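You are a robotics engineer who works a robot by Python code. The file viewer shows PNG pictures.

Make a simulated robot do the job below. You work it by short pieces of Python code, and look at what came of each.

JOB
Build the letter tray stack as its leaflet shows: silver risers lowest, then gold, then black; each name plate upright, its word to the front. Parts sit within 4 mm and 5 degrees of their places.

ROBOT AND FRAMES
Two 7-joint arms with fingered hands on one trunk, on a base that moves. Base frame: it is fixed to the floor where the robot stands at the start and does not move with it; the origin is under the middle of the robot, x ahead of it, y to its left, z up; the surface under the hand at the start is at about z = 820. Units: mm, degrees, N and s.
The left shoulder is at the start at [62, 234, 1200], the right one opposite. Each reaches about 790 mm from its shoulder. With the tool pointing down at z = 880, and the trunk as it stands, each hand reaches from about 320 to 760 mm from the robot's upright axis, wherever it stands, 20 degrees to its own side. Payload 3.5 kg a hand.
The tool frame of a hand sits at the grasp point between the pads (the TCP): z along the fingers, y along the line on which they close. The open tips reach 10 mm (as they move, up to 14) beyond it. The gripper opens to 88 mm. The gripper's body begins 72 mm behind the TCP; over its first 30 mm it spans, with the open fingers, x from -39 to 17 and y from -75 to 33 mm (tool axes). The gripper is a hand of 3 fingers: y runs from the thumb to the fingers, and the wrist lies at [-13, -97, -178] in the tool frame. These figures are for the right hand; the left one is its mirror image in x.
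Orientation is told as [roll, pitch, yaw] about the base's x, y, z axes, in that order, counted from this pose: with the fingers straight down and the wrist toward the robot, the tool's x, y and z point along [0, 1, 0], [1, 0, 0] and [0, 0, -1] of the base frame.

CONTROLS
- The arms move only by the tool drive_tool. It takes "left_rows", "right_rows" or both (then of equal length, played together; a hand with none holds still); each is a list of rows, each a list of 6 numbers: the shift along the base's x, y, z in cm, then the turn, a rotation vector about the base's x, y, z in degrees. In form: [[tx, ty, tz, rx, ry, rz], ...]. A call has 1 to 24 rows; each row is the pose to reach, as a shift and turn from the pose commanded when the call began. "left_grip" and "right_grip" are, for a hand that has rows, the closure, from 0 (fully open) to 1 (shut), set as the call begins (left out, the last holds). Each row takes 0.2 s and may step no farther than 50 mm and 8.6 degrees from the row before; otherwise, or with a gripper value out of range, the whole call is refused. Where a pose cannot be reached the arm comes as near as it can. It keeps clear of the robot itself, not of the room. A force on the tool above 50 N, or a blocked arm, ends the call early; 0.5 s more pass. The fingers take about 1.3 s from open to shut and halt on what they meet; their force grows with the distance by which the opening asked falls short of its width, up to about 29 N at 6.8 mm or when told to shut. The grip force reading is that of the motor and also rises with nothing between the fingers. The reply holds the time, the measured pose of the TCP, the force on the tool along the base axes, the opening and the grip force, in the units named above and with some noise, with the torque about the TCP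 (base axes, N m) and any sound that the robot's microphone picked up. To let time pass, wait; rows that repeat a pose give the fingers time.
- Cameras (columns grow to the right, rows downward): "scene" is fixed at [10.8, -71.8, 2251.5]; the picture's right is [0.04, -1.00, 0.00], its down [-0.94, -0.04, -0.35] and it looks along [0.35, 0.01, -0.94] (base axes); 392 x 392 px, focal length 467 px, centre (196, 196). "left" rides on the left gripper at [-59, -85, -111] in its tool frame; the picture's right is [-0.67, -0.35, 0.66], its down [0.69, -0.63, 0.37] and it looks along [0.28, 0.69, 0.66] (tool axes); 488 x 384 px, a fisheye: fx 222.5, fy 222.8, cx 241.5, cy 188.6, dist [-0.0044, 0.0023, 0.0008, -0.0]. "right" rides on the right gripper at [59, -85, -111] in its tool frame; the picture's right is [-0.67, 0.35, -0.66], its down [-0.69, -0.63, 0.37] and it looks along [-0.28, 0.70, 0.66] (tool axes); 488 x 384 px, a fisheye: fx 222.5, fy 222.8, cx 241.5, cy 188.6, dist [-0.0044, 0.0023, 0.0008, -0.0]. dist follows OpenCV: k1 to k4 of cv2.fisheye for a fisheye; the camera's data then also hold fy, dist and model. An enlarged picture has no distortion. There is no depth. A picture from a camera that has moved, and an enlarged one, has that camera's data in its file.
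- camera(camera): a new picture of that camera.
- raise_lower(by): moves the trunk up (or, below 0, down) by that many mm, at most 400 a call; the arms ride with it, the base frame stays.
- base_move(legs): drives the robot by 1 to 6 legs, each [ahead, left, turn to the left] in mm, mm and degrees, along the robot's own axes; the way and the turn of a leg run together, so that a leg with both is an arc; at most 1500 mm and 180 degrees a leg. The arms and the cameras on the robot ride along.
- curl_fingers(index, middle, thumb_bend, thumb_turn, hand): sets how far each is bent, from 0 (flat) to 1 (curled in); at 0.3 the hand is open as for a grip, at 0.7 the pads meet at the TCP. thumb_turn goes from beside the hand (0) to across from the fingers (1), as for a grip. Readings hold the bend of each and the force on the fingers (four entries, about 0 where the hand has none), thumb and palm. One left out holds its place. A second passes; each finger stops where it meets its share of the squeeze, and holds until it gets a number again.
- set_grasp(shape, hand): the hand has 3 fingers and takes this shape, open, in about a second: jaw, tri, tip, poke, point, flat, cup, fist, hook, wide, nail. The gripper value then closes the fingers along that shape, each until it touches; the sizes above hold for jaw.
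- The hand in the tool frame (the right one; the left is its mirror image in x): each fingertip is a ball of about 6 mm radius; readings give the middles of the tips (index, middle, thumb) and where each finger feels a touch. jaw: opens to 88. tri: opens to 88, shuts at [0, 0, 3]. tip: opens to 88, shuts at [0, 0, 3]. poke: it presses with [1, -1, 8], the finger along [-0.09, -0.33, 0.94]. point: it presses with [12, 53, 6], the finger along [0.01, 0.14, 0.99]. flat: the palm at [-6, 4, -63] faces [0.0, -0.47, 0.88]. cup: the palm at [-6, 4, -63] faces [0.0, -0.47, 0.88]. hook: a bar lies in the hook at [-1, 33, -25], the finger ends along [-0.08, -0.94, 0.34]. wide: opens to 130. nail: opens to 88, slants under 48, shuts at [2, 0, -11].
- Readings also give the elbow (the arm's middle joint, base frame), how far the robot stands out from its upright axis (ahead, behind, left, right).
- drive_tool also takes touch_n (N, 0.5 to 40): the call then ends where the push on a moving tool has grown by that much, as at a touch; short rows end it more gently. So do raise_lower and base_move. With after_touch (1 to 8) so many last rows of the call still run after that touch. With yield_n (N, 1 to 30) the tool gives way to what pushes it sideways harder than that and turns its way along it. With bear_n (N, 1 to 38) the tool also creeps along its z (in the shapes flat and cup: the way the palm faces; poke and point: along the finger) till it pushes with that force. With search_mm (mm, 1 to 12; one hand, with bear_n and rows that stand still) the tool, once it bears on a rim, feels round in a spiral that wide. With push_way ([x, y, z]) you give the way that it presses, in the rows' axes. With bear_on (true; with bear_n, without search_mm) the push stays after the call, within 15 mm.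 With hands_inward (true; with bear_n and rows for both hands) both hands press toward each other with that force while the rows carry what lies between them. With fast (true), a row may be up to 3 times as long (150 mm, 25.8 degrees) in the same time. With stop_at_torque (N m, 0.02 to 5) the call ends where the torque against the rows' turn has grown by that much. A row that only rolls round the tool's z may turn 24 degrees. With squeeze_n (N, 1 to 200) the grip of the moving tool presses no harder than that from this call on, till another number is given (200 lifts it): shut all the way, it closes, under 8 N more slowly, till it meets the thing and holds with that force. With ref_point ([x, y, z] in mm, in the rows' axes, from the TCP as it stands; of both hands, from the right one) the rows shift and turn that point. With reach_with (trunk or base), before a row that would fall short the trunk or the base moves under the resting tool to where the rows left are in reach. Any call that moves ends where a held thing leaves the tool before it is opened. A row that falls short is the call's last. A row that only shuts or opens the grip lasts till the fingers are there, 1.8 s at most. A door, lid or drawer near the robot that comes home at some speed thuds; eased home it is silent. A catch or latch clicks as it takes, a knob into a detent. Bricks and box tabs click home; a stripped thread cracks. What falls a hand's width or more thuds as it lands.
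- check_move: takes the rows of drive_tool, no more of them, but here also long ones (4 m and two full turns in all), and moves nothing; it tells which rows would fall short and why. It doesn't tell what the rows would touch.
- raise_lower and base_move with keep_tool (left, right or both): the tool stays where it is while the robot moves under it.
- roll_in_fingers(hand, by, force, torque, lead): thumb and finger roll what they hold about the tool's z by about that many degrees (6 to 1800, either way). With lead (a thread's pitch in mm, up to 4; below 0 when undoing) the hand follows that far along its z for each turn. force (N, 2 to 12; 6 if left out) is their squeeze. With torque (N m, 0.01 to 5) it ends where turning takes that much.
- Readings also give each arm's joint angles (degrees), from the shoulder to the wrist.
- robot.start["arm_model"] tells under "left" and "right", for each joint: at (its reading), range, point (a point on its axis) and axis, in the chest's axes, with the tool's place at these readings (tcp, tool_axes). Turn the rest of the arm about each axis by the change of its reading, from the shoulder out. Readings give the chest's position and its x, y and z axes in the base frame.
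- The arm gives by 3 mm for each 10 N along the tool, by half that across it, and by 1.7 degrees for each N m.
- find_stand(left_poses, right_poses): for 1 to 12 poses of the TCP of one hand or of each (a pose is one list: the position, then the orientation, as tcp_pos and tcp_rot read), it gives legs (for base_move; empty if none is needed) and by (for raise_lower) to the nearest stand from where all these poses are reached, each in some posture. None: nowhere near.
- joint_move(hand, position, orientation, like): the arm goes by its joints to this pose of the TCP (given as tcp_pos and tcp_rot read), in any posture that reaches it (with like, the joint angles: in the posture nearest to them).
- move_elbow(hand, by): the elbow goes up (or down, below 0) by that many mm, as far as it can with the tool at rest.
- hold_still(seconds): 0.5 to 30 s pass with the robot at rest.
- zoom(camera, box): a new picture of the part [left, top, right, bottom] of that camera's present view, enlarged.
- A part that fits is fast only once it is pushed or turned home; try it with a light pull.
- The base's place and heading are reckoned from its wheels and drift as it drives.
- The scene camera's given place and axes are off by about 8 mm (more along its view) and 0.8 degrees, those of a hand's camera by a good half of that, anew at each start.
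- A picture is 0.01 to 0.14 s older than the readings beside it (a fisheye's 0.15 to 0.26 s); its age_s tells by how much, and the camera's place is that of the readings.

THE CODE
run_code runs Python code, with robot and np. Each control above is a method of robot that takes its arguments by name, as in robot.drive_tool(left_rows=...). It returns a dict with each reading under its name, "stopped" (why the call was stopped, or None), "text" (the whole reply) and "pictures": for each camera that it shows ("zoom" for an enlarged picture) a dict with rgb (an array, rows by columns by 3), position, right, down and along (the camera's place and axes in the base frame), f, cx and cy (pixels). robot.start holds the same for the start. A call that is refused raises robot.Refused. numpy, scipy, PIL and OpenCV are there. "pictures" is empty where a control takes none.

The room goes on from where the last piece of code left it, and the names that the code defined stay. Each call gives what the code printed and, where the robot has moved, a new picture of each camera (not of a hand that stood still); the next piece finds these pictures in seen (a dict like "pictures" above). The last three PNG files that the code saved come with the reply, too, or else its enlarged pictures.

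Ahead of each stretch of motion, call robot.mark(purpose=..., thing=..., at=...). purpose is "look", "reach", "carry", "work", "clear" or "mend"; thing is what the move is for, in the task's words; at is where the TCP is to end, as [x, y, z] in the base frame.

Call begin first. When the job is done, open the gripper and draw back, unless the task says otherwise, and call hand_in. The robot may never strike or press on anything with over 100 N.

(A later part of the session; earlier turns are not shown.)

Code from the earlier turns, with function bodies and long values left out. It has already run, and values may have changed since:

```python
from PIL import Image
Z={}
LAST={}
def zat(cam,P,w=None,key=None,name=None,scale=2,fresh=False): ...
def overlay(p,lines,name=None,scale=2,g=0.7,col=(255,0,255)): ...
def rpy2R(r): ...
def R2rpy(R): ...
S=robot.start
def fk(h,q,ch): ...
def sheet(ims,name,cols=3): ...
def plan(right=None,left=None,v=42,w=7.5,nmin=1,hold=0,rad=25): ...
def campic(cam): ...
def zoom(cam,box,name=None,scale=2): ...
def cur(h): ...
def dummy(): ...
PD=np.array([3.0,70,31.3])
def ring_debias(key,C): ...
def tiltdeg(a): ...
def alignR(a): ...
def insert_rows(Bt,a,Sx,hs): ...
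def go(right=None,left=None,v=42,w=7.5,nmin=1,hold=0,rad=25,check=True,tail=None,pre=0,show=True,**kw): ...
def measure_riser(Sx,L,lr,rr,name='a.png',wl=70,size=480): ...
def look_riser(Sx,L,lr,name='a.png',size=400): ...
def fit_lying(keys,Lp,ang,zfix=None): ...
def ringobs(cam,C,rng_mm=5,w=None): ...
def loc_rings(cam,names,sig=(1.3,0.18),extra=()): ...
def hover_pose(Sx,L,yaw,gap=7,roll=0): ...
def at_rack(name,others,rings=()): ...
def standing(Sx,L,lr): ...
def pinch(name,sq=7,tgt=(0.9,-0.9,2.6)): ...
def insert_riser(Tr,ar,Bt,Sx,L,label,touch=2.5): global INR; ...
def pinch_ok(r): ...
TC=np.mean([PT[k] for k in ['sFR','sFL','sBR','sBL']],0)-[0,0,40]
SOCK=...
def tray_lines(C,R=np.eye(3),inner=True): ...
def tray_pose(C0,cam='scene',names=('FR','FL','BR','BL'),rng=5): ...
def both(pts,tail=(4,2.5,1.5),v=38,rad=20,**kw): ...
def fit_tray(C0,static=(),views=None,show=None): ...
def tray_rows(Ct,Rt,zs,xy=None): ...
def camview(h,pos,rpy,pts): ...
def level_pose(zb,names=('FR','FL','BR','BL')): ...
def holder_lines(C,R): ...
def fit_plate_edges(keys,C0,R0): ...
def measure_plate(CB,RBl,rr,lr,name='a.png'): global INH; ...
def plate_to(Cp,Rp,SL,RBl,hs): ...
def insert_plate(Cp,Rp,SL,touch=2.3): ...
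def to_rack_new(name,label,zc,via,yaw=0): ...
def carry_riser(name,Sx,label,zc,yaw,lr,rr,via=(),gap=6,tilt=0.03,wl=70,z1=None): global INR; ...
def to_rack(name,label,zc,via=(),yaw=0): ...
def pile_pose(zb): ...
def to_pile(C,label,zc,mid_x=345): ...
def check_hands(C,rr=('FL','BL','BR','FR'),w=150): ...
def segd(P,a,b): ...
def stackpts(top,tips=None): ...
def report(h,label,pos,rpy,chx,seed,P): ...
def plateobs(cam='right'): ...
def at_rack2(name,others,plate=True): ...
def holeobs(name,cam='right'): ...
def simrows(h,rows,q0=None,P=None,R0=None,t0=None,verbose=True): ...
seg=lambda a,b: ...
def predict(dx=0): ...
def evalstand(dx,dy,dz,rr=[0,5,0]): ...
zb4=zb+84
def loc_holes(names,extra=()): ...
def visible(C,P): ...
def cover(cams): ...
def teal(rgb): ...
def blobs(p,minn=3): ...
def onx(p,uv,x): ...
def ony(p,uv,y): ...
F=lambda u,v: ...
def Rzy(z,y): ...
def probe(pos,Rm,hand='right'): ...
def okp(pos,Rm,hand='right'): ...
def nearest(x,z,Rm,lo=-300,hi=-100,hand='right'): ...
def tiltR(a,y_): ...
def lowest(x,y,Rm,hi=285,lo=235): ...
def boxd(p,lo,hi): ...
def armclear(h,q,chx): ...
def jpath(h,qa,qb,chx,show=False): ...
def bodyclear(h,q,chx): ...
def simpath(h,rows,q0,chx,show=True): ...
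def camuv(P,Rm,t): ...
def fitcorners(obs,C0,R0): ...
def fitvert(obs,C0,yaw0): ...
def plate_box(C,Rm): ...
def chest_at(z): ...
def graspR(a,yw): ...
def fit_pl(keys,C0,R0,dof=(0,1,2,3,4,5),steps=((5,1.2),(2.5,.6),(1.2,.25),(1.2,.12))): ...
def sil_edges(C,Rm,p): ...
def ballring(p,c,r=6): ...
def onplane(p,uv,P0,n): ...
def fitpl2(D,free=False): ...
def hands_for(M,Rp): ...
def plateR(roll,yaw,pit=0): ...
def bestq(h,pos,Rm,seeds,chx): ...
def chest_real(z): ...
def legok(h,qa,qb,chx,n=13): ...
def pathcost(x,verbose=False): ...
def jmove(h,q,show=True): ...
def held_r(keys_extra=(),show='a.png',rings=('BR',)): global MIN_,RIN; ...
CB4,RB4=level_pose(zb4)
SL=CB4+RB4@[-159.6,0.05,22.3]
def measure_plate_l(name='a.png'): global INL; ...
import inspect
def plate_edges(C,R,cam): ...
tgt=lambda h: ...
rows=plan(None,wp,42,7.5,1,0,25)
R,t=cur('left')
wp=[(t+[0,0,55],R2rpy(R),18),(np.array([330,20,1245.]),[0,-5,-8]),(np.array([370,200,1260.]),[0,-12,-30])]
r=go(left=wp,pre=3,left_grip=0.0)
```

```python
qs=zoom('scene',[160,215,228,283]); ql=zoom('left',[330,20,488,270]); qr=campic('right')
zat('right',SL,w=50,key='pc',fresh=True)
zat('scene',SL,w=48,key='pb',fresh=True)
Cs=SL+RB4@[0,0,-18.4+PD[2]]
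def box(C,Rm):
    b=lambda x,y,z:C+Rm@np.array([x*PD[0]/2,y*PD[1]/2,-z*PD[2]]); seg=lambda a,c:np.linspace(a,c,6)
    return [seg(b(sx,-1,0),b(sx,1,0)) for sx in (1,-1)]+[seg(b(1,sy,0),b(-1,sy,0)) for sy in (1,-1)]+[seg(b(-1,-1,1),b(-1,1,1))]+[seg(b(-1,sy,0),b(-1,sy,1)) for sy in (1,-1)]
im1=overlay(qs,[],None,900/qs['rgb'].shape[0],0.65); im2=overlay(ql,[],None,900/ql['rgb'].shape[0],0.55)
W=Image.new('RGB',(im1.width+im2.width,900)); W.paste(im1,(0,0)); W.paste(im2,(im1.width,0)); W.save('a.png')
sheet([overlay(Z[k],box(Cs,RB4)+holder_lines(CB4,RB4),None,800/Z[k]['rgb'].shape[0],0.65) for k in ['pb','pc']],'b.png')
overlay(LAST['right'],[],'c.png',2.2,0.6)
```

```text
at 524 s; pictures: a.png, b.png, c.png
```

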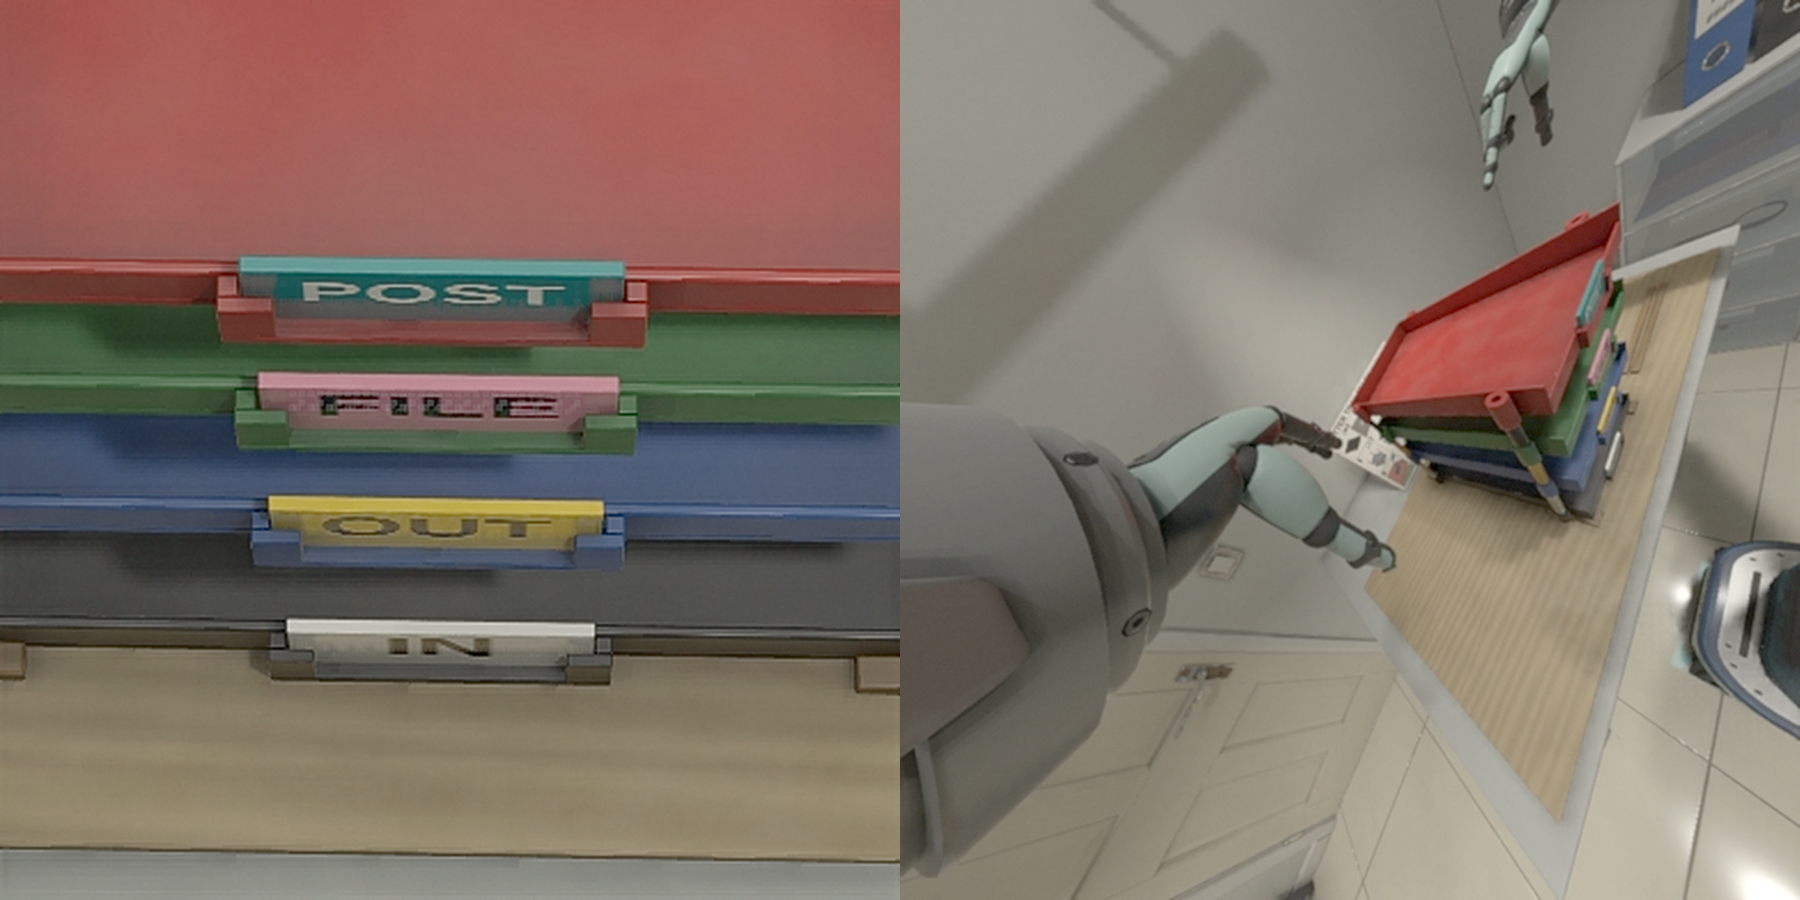

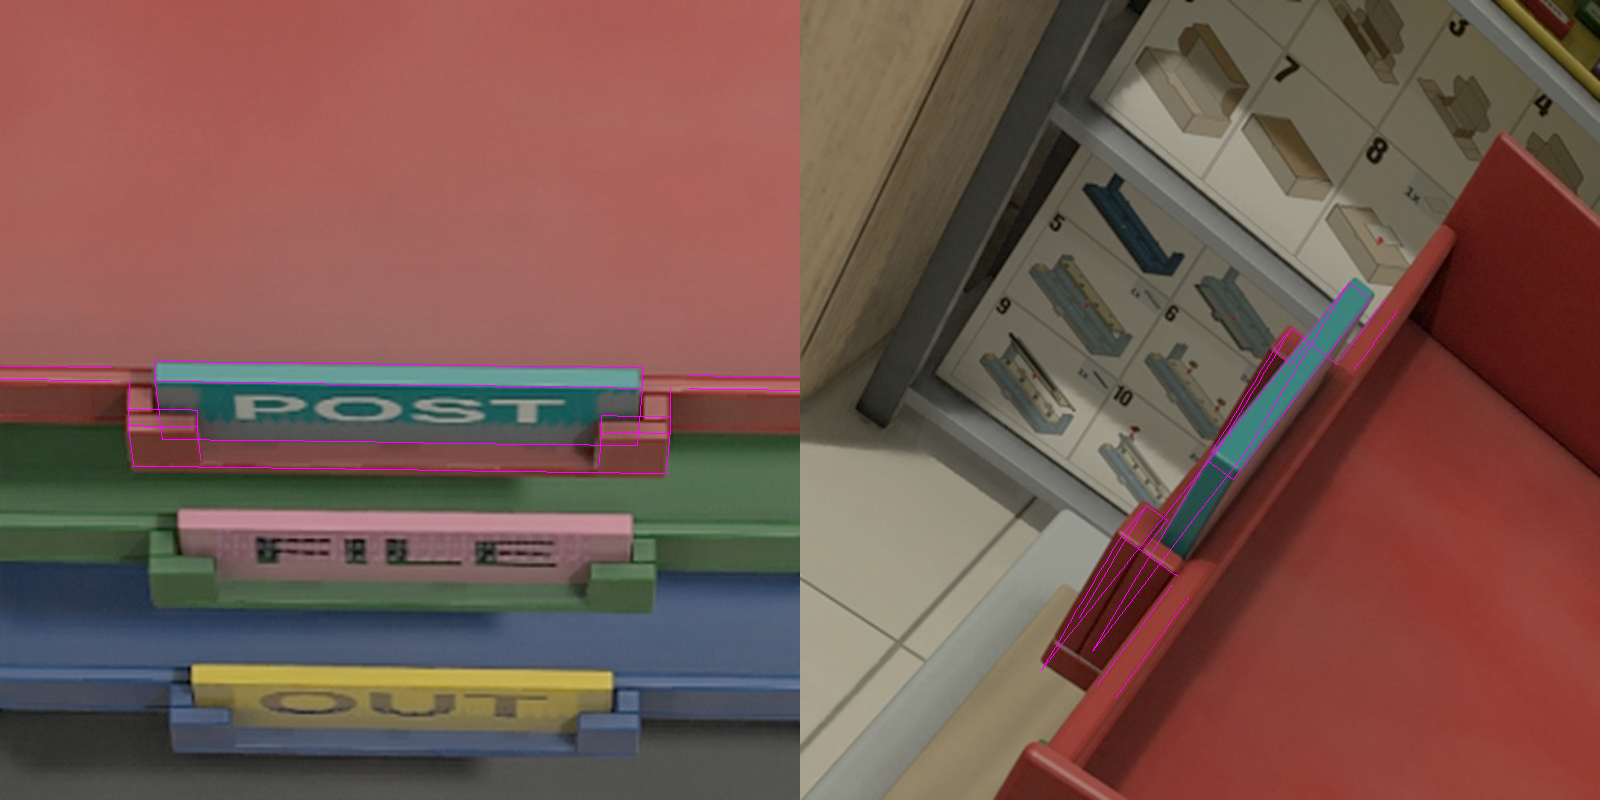

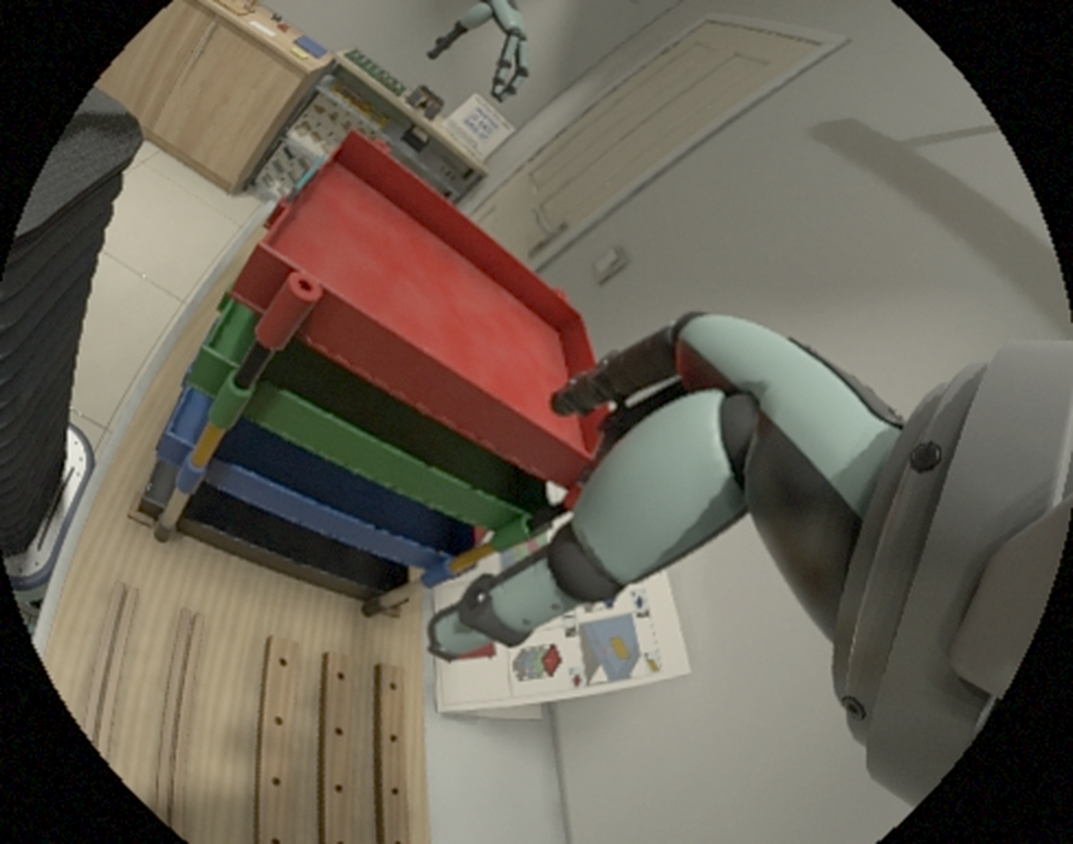

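```python
ims=[]
for cam,names in (('left',('FL','BL')),('right',('FR','BR'))):
    for n in names:
        P=CB4+RB4@SOCK[n]; Pm=P.copy(); Pm[2]=(P[2]+880)/2+35
        q=zat(cam,Pm,w=135 if n[0]=='F' else 120,fresh=True)
        ims.append(overlay(q,[],None,800/q['rgb'].shape[0],0.55))
sheet(ims,'a.png',cols=2)
try:
    out=level_pose(zb4); print(out)
except Exception as e: print('ERR',e)
print(CB4, TC if 'TC' in globals() else None)
```

```text
level ['FR', 'FL', 'BR', 'BL'] [-1.84  0.21] yaw 0.02 res [[0.0, 0.0], [-0.0, 0.1], [0.1, -0.1], [-0.1, 0.0]]
(array([ 476.16,  -62.29, 1135.4 ]), array([[ 1., -0.,  0.],
       [ 0.,  1.,  0.],
       [ 0.,  0.,  1.]]))
[ 476.25  -62.49 1135.4 ] [478.  -62.5 829.5]
at 532 s; pictures: a.png
```

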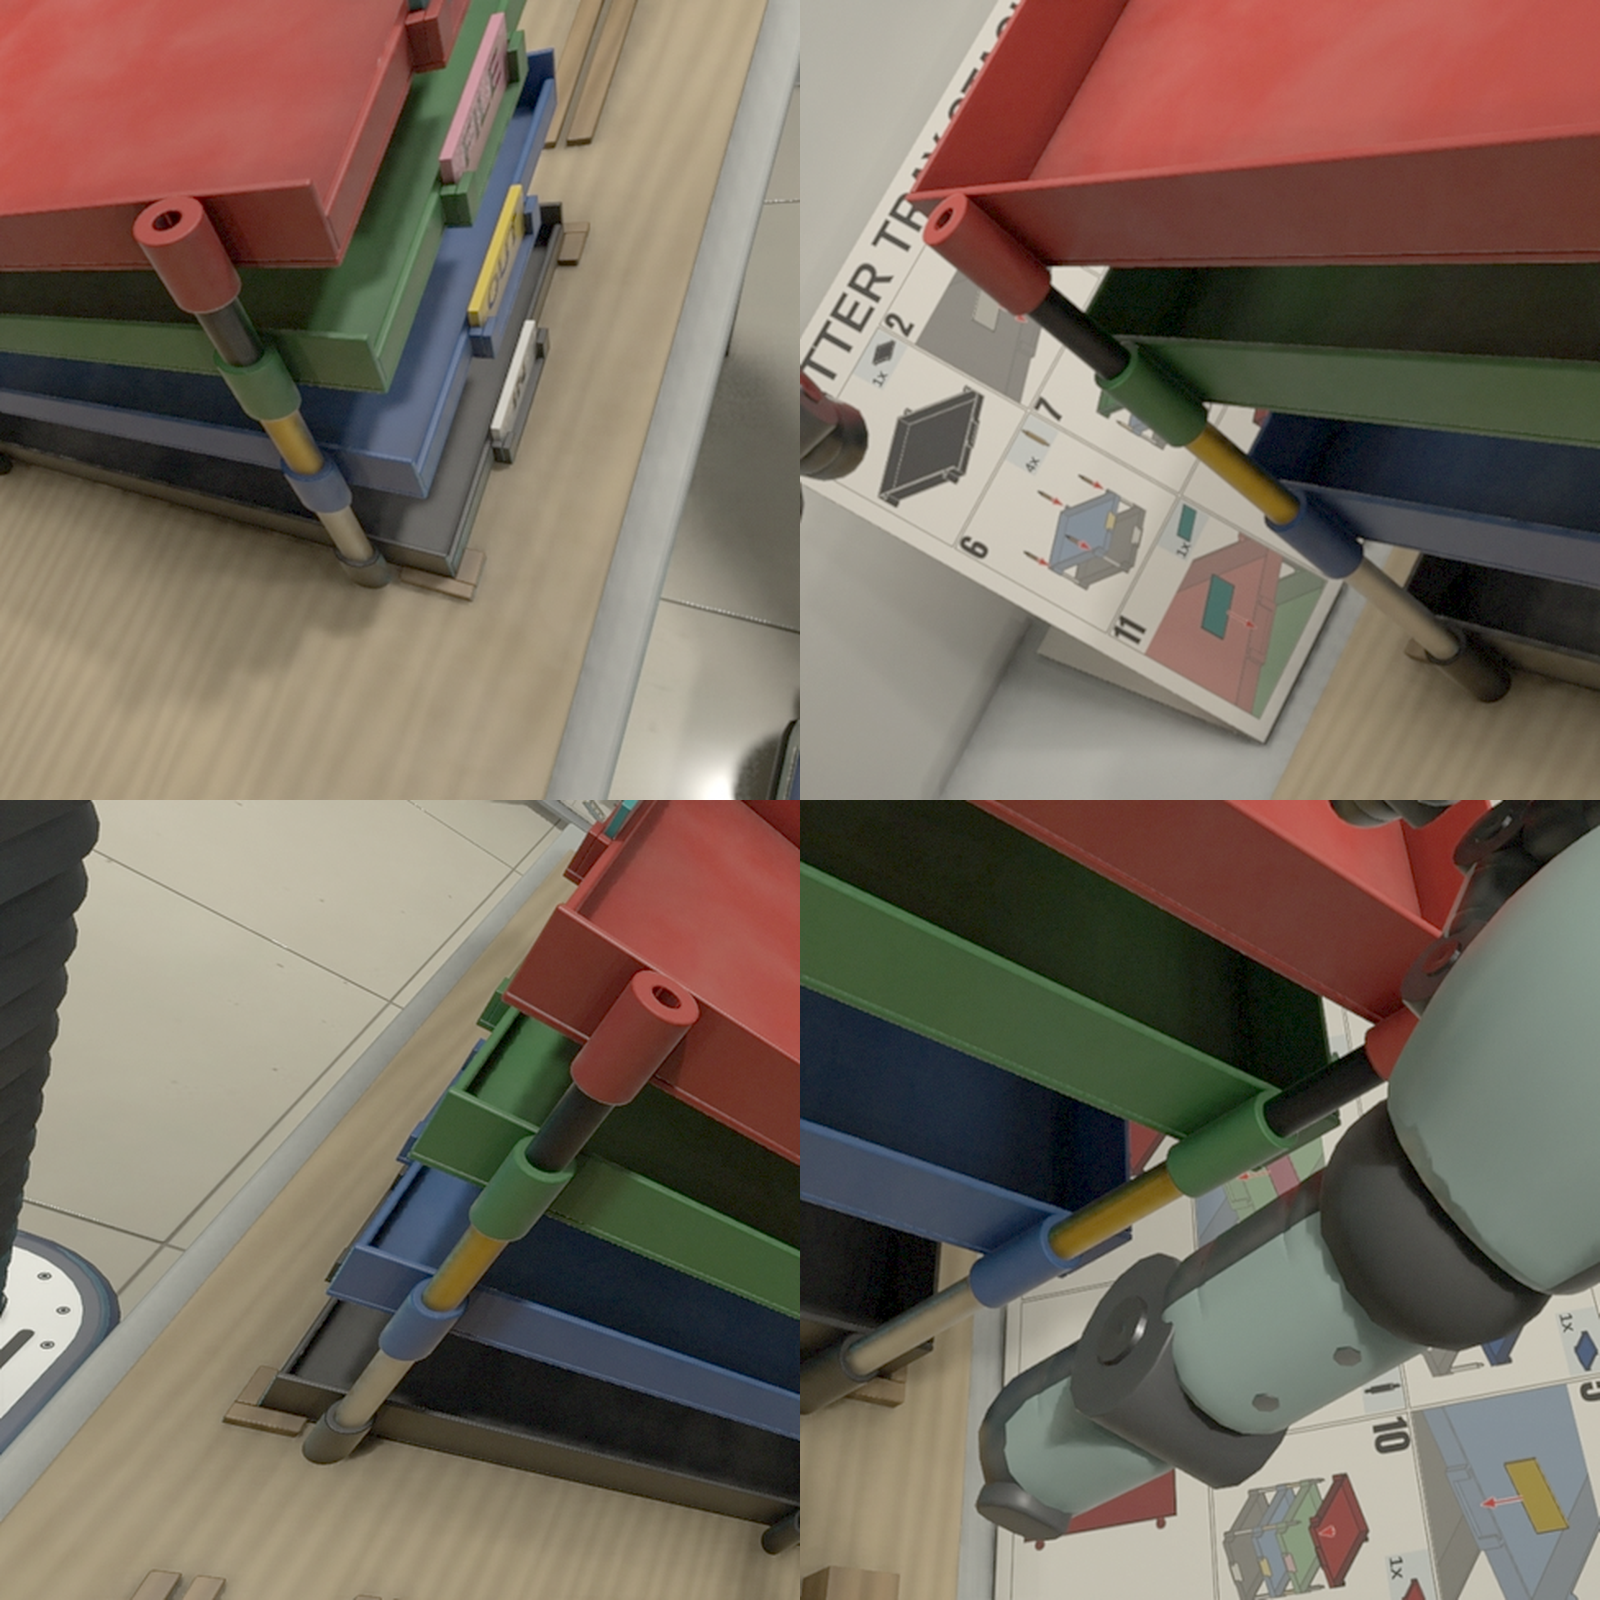

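Request:
hand_in()

```text
Handed in.
```

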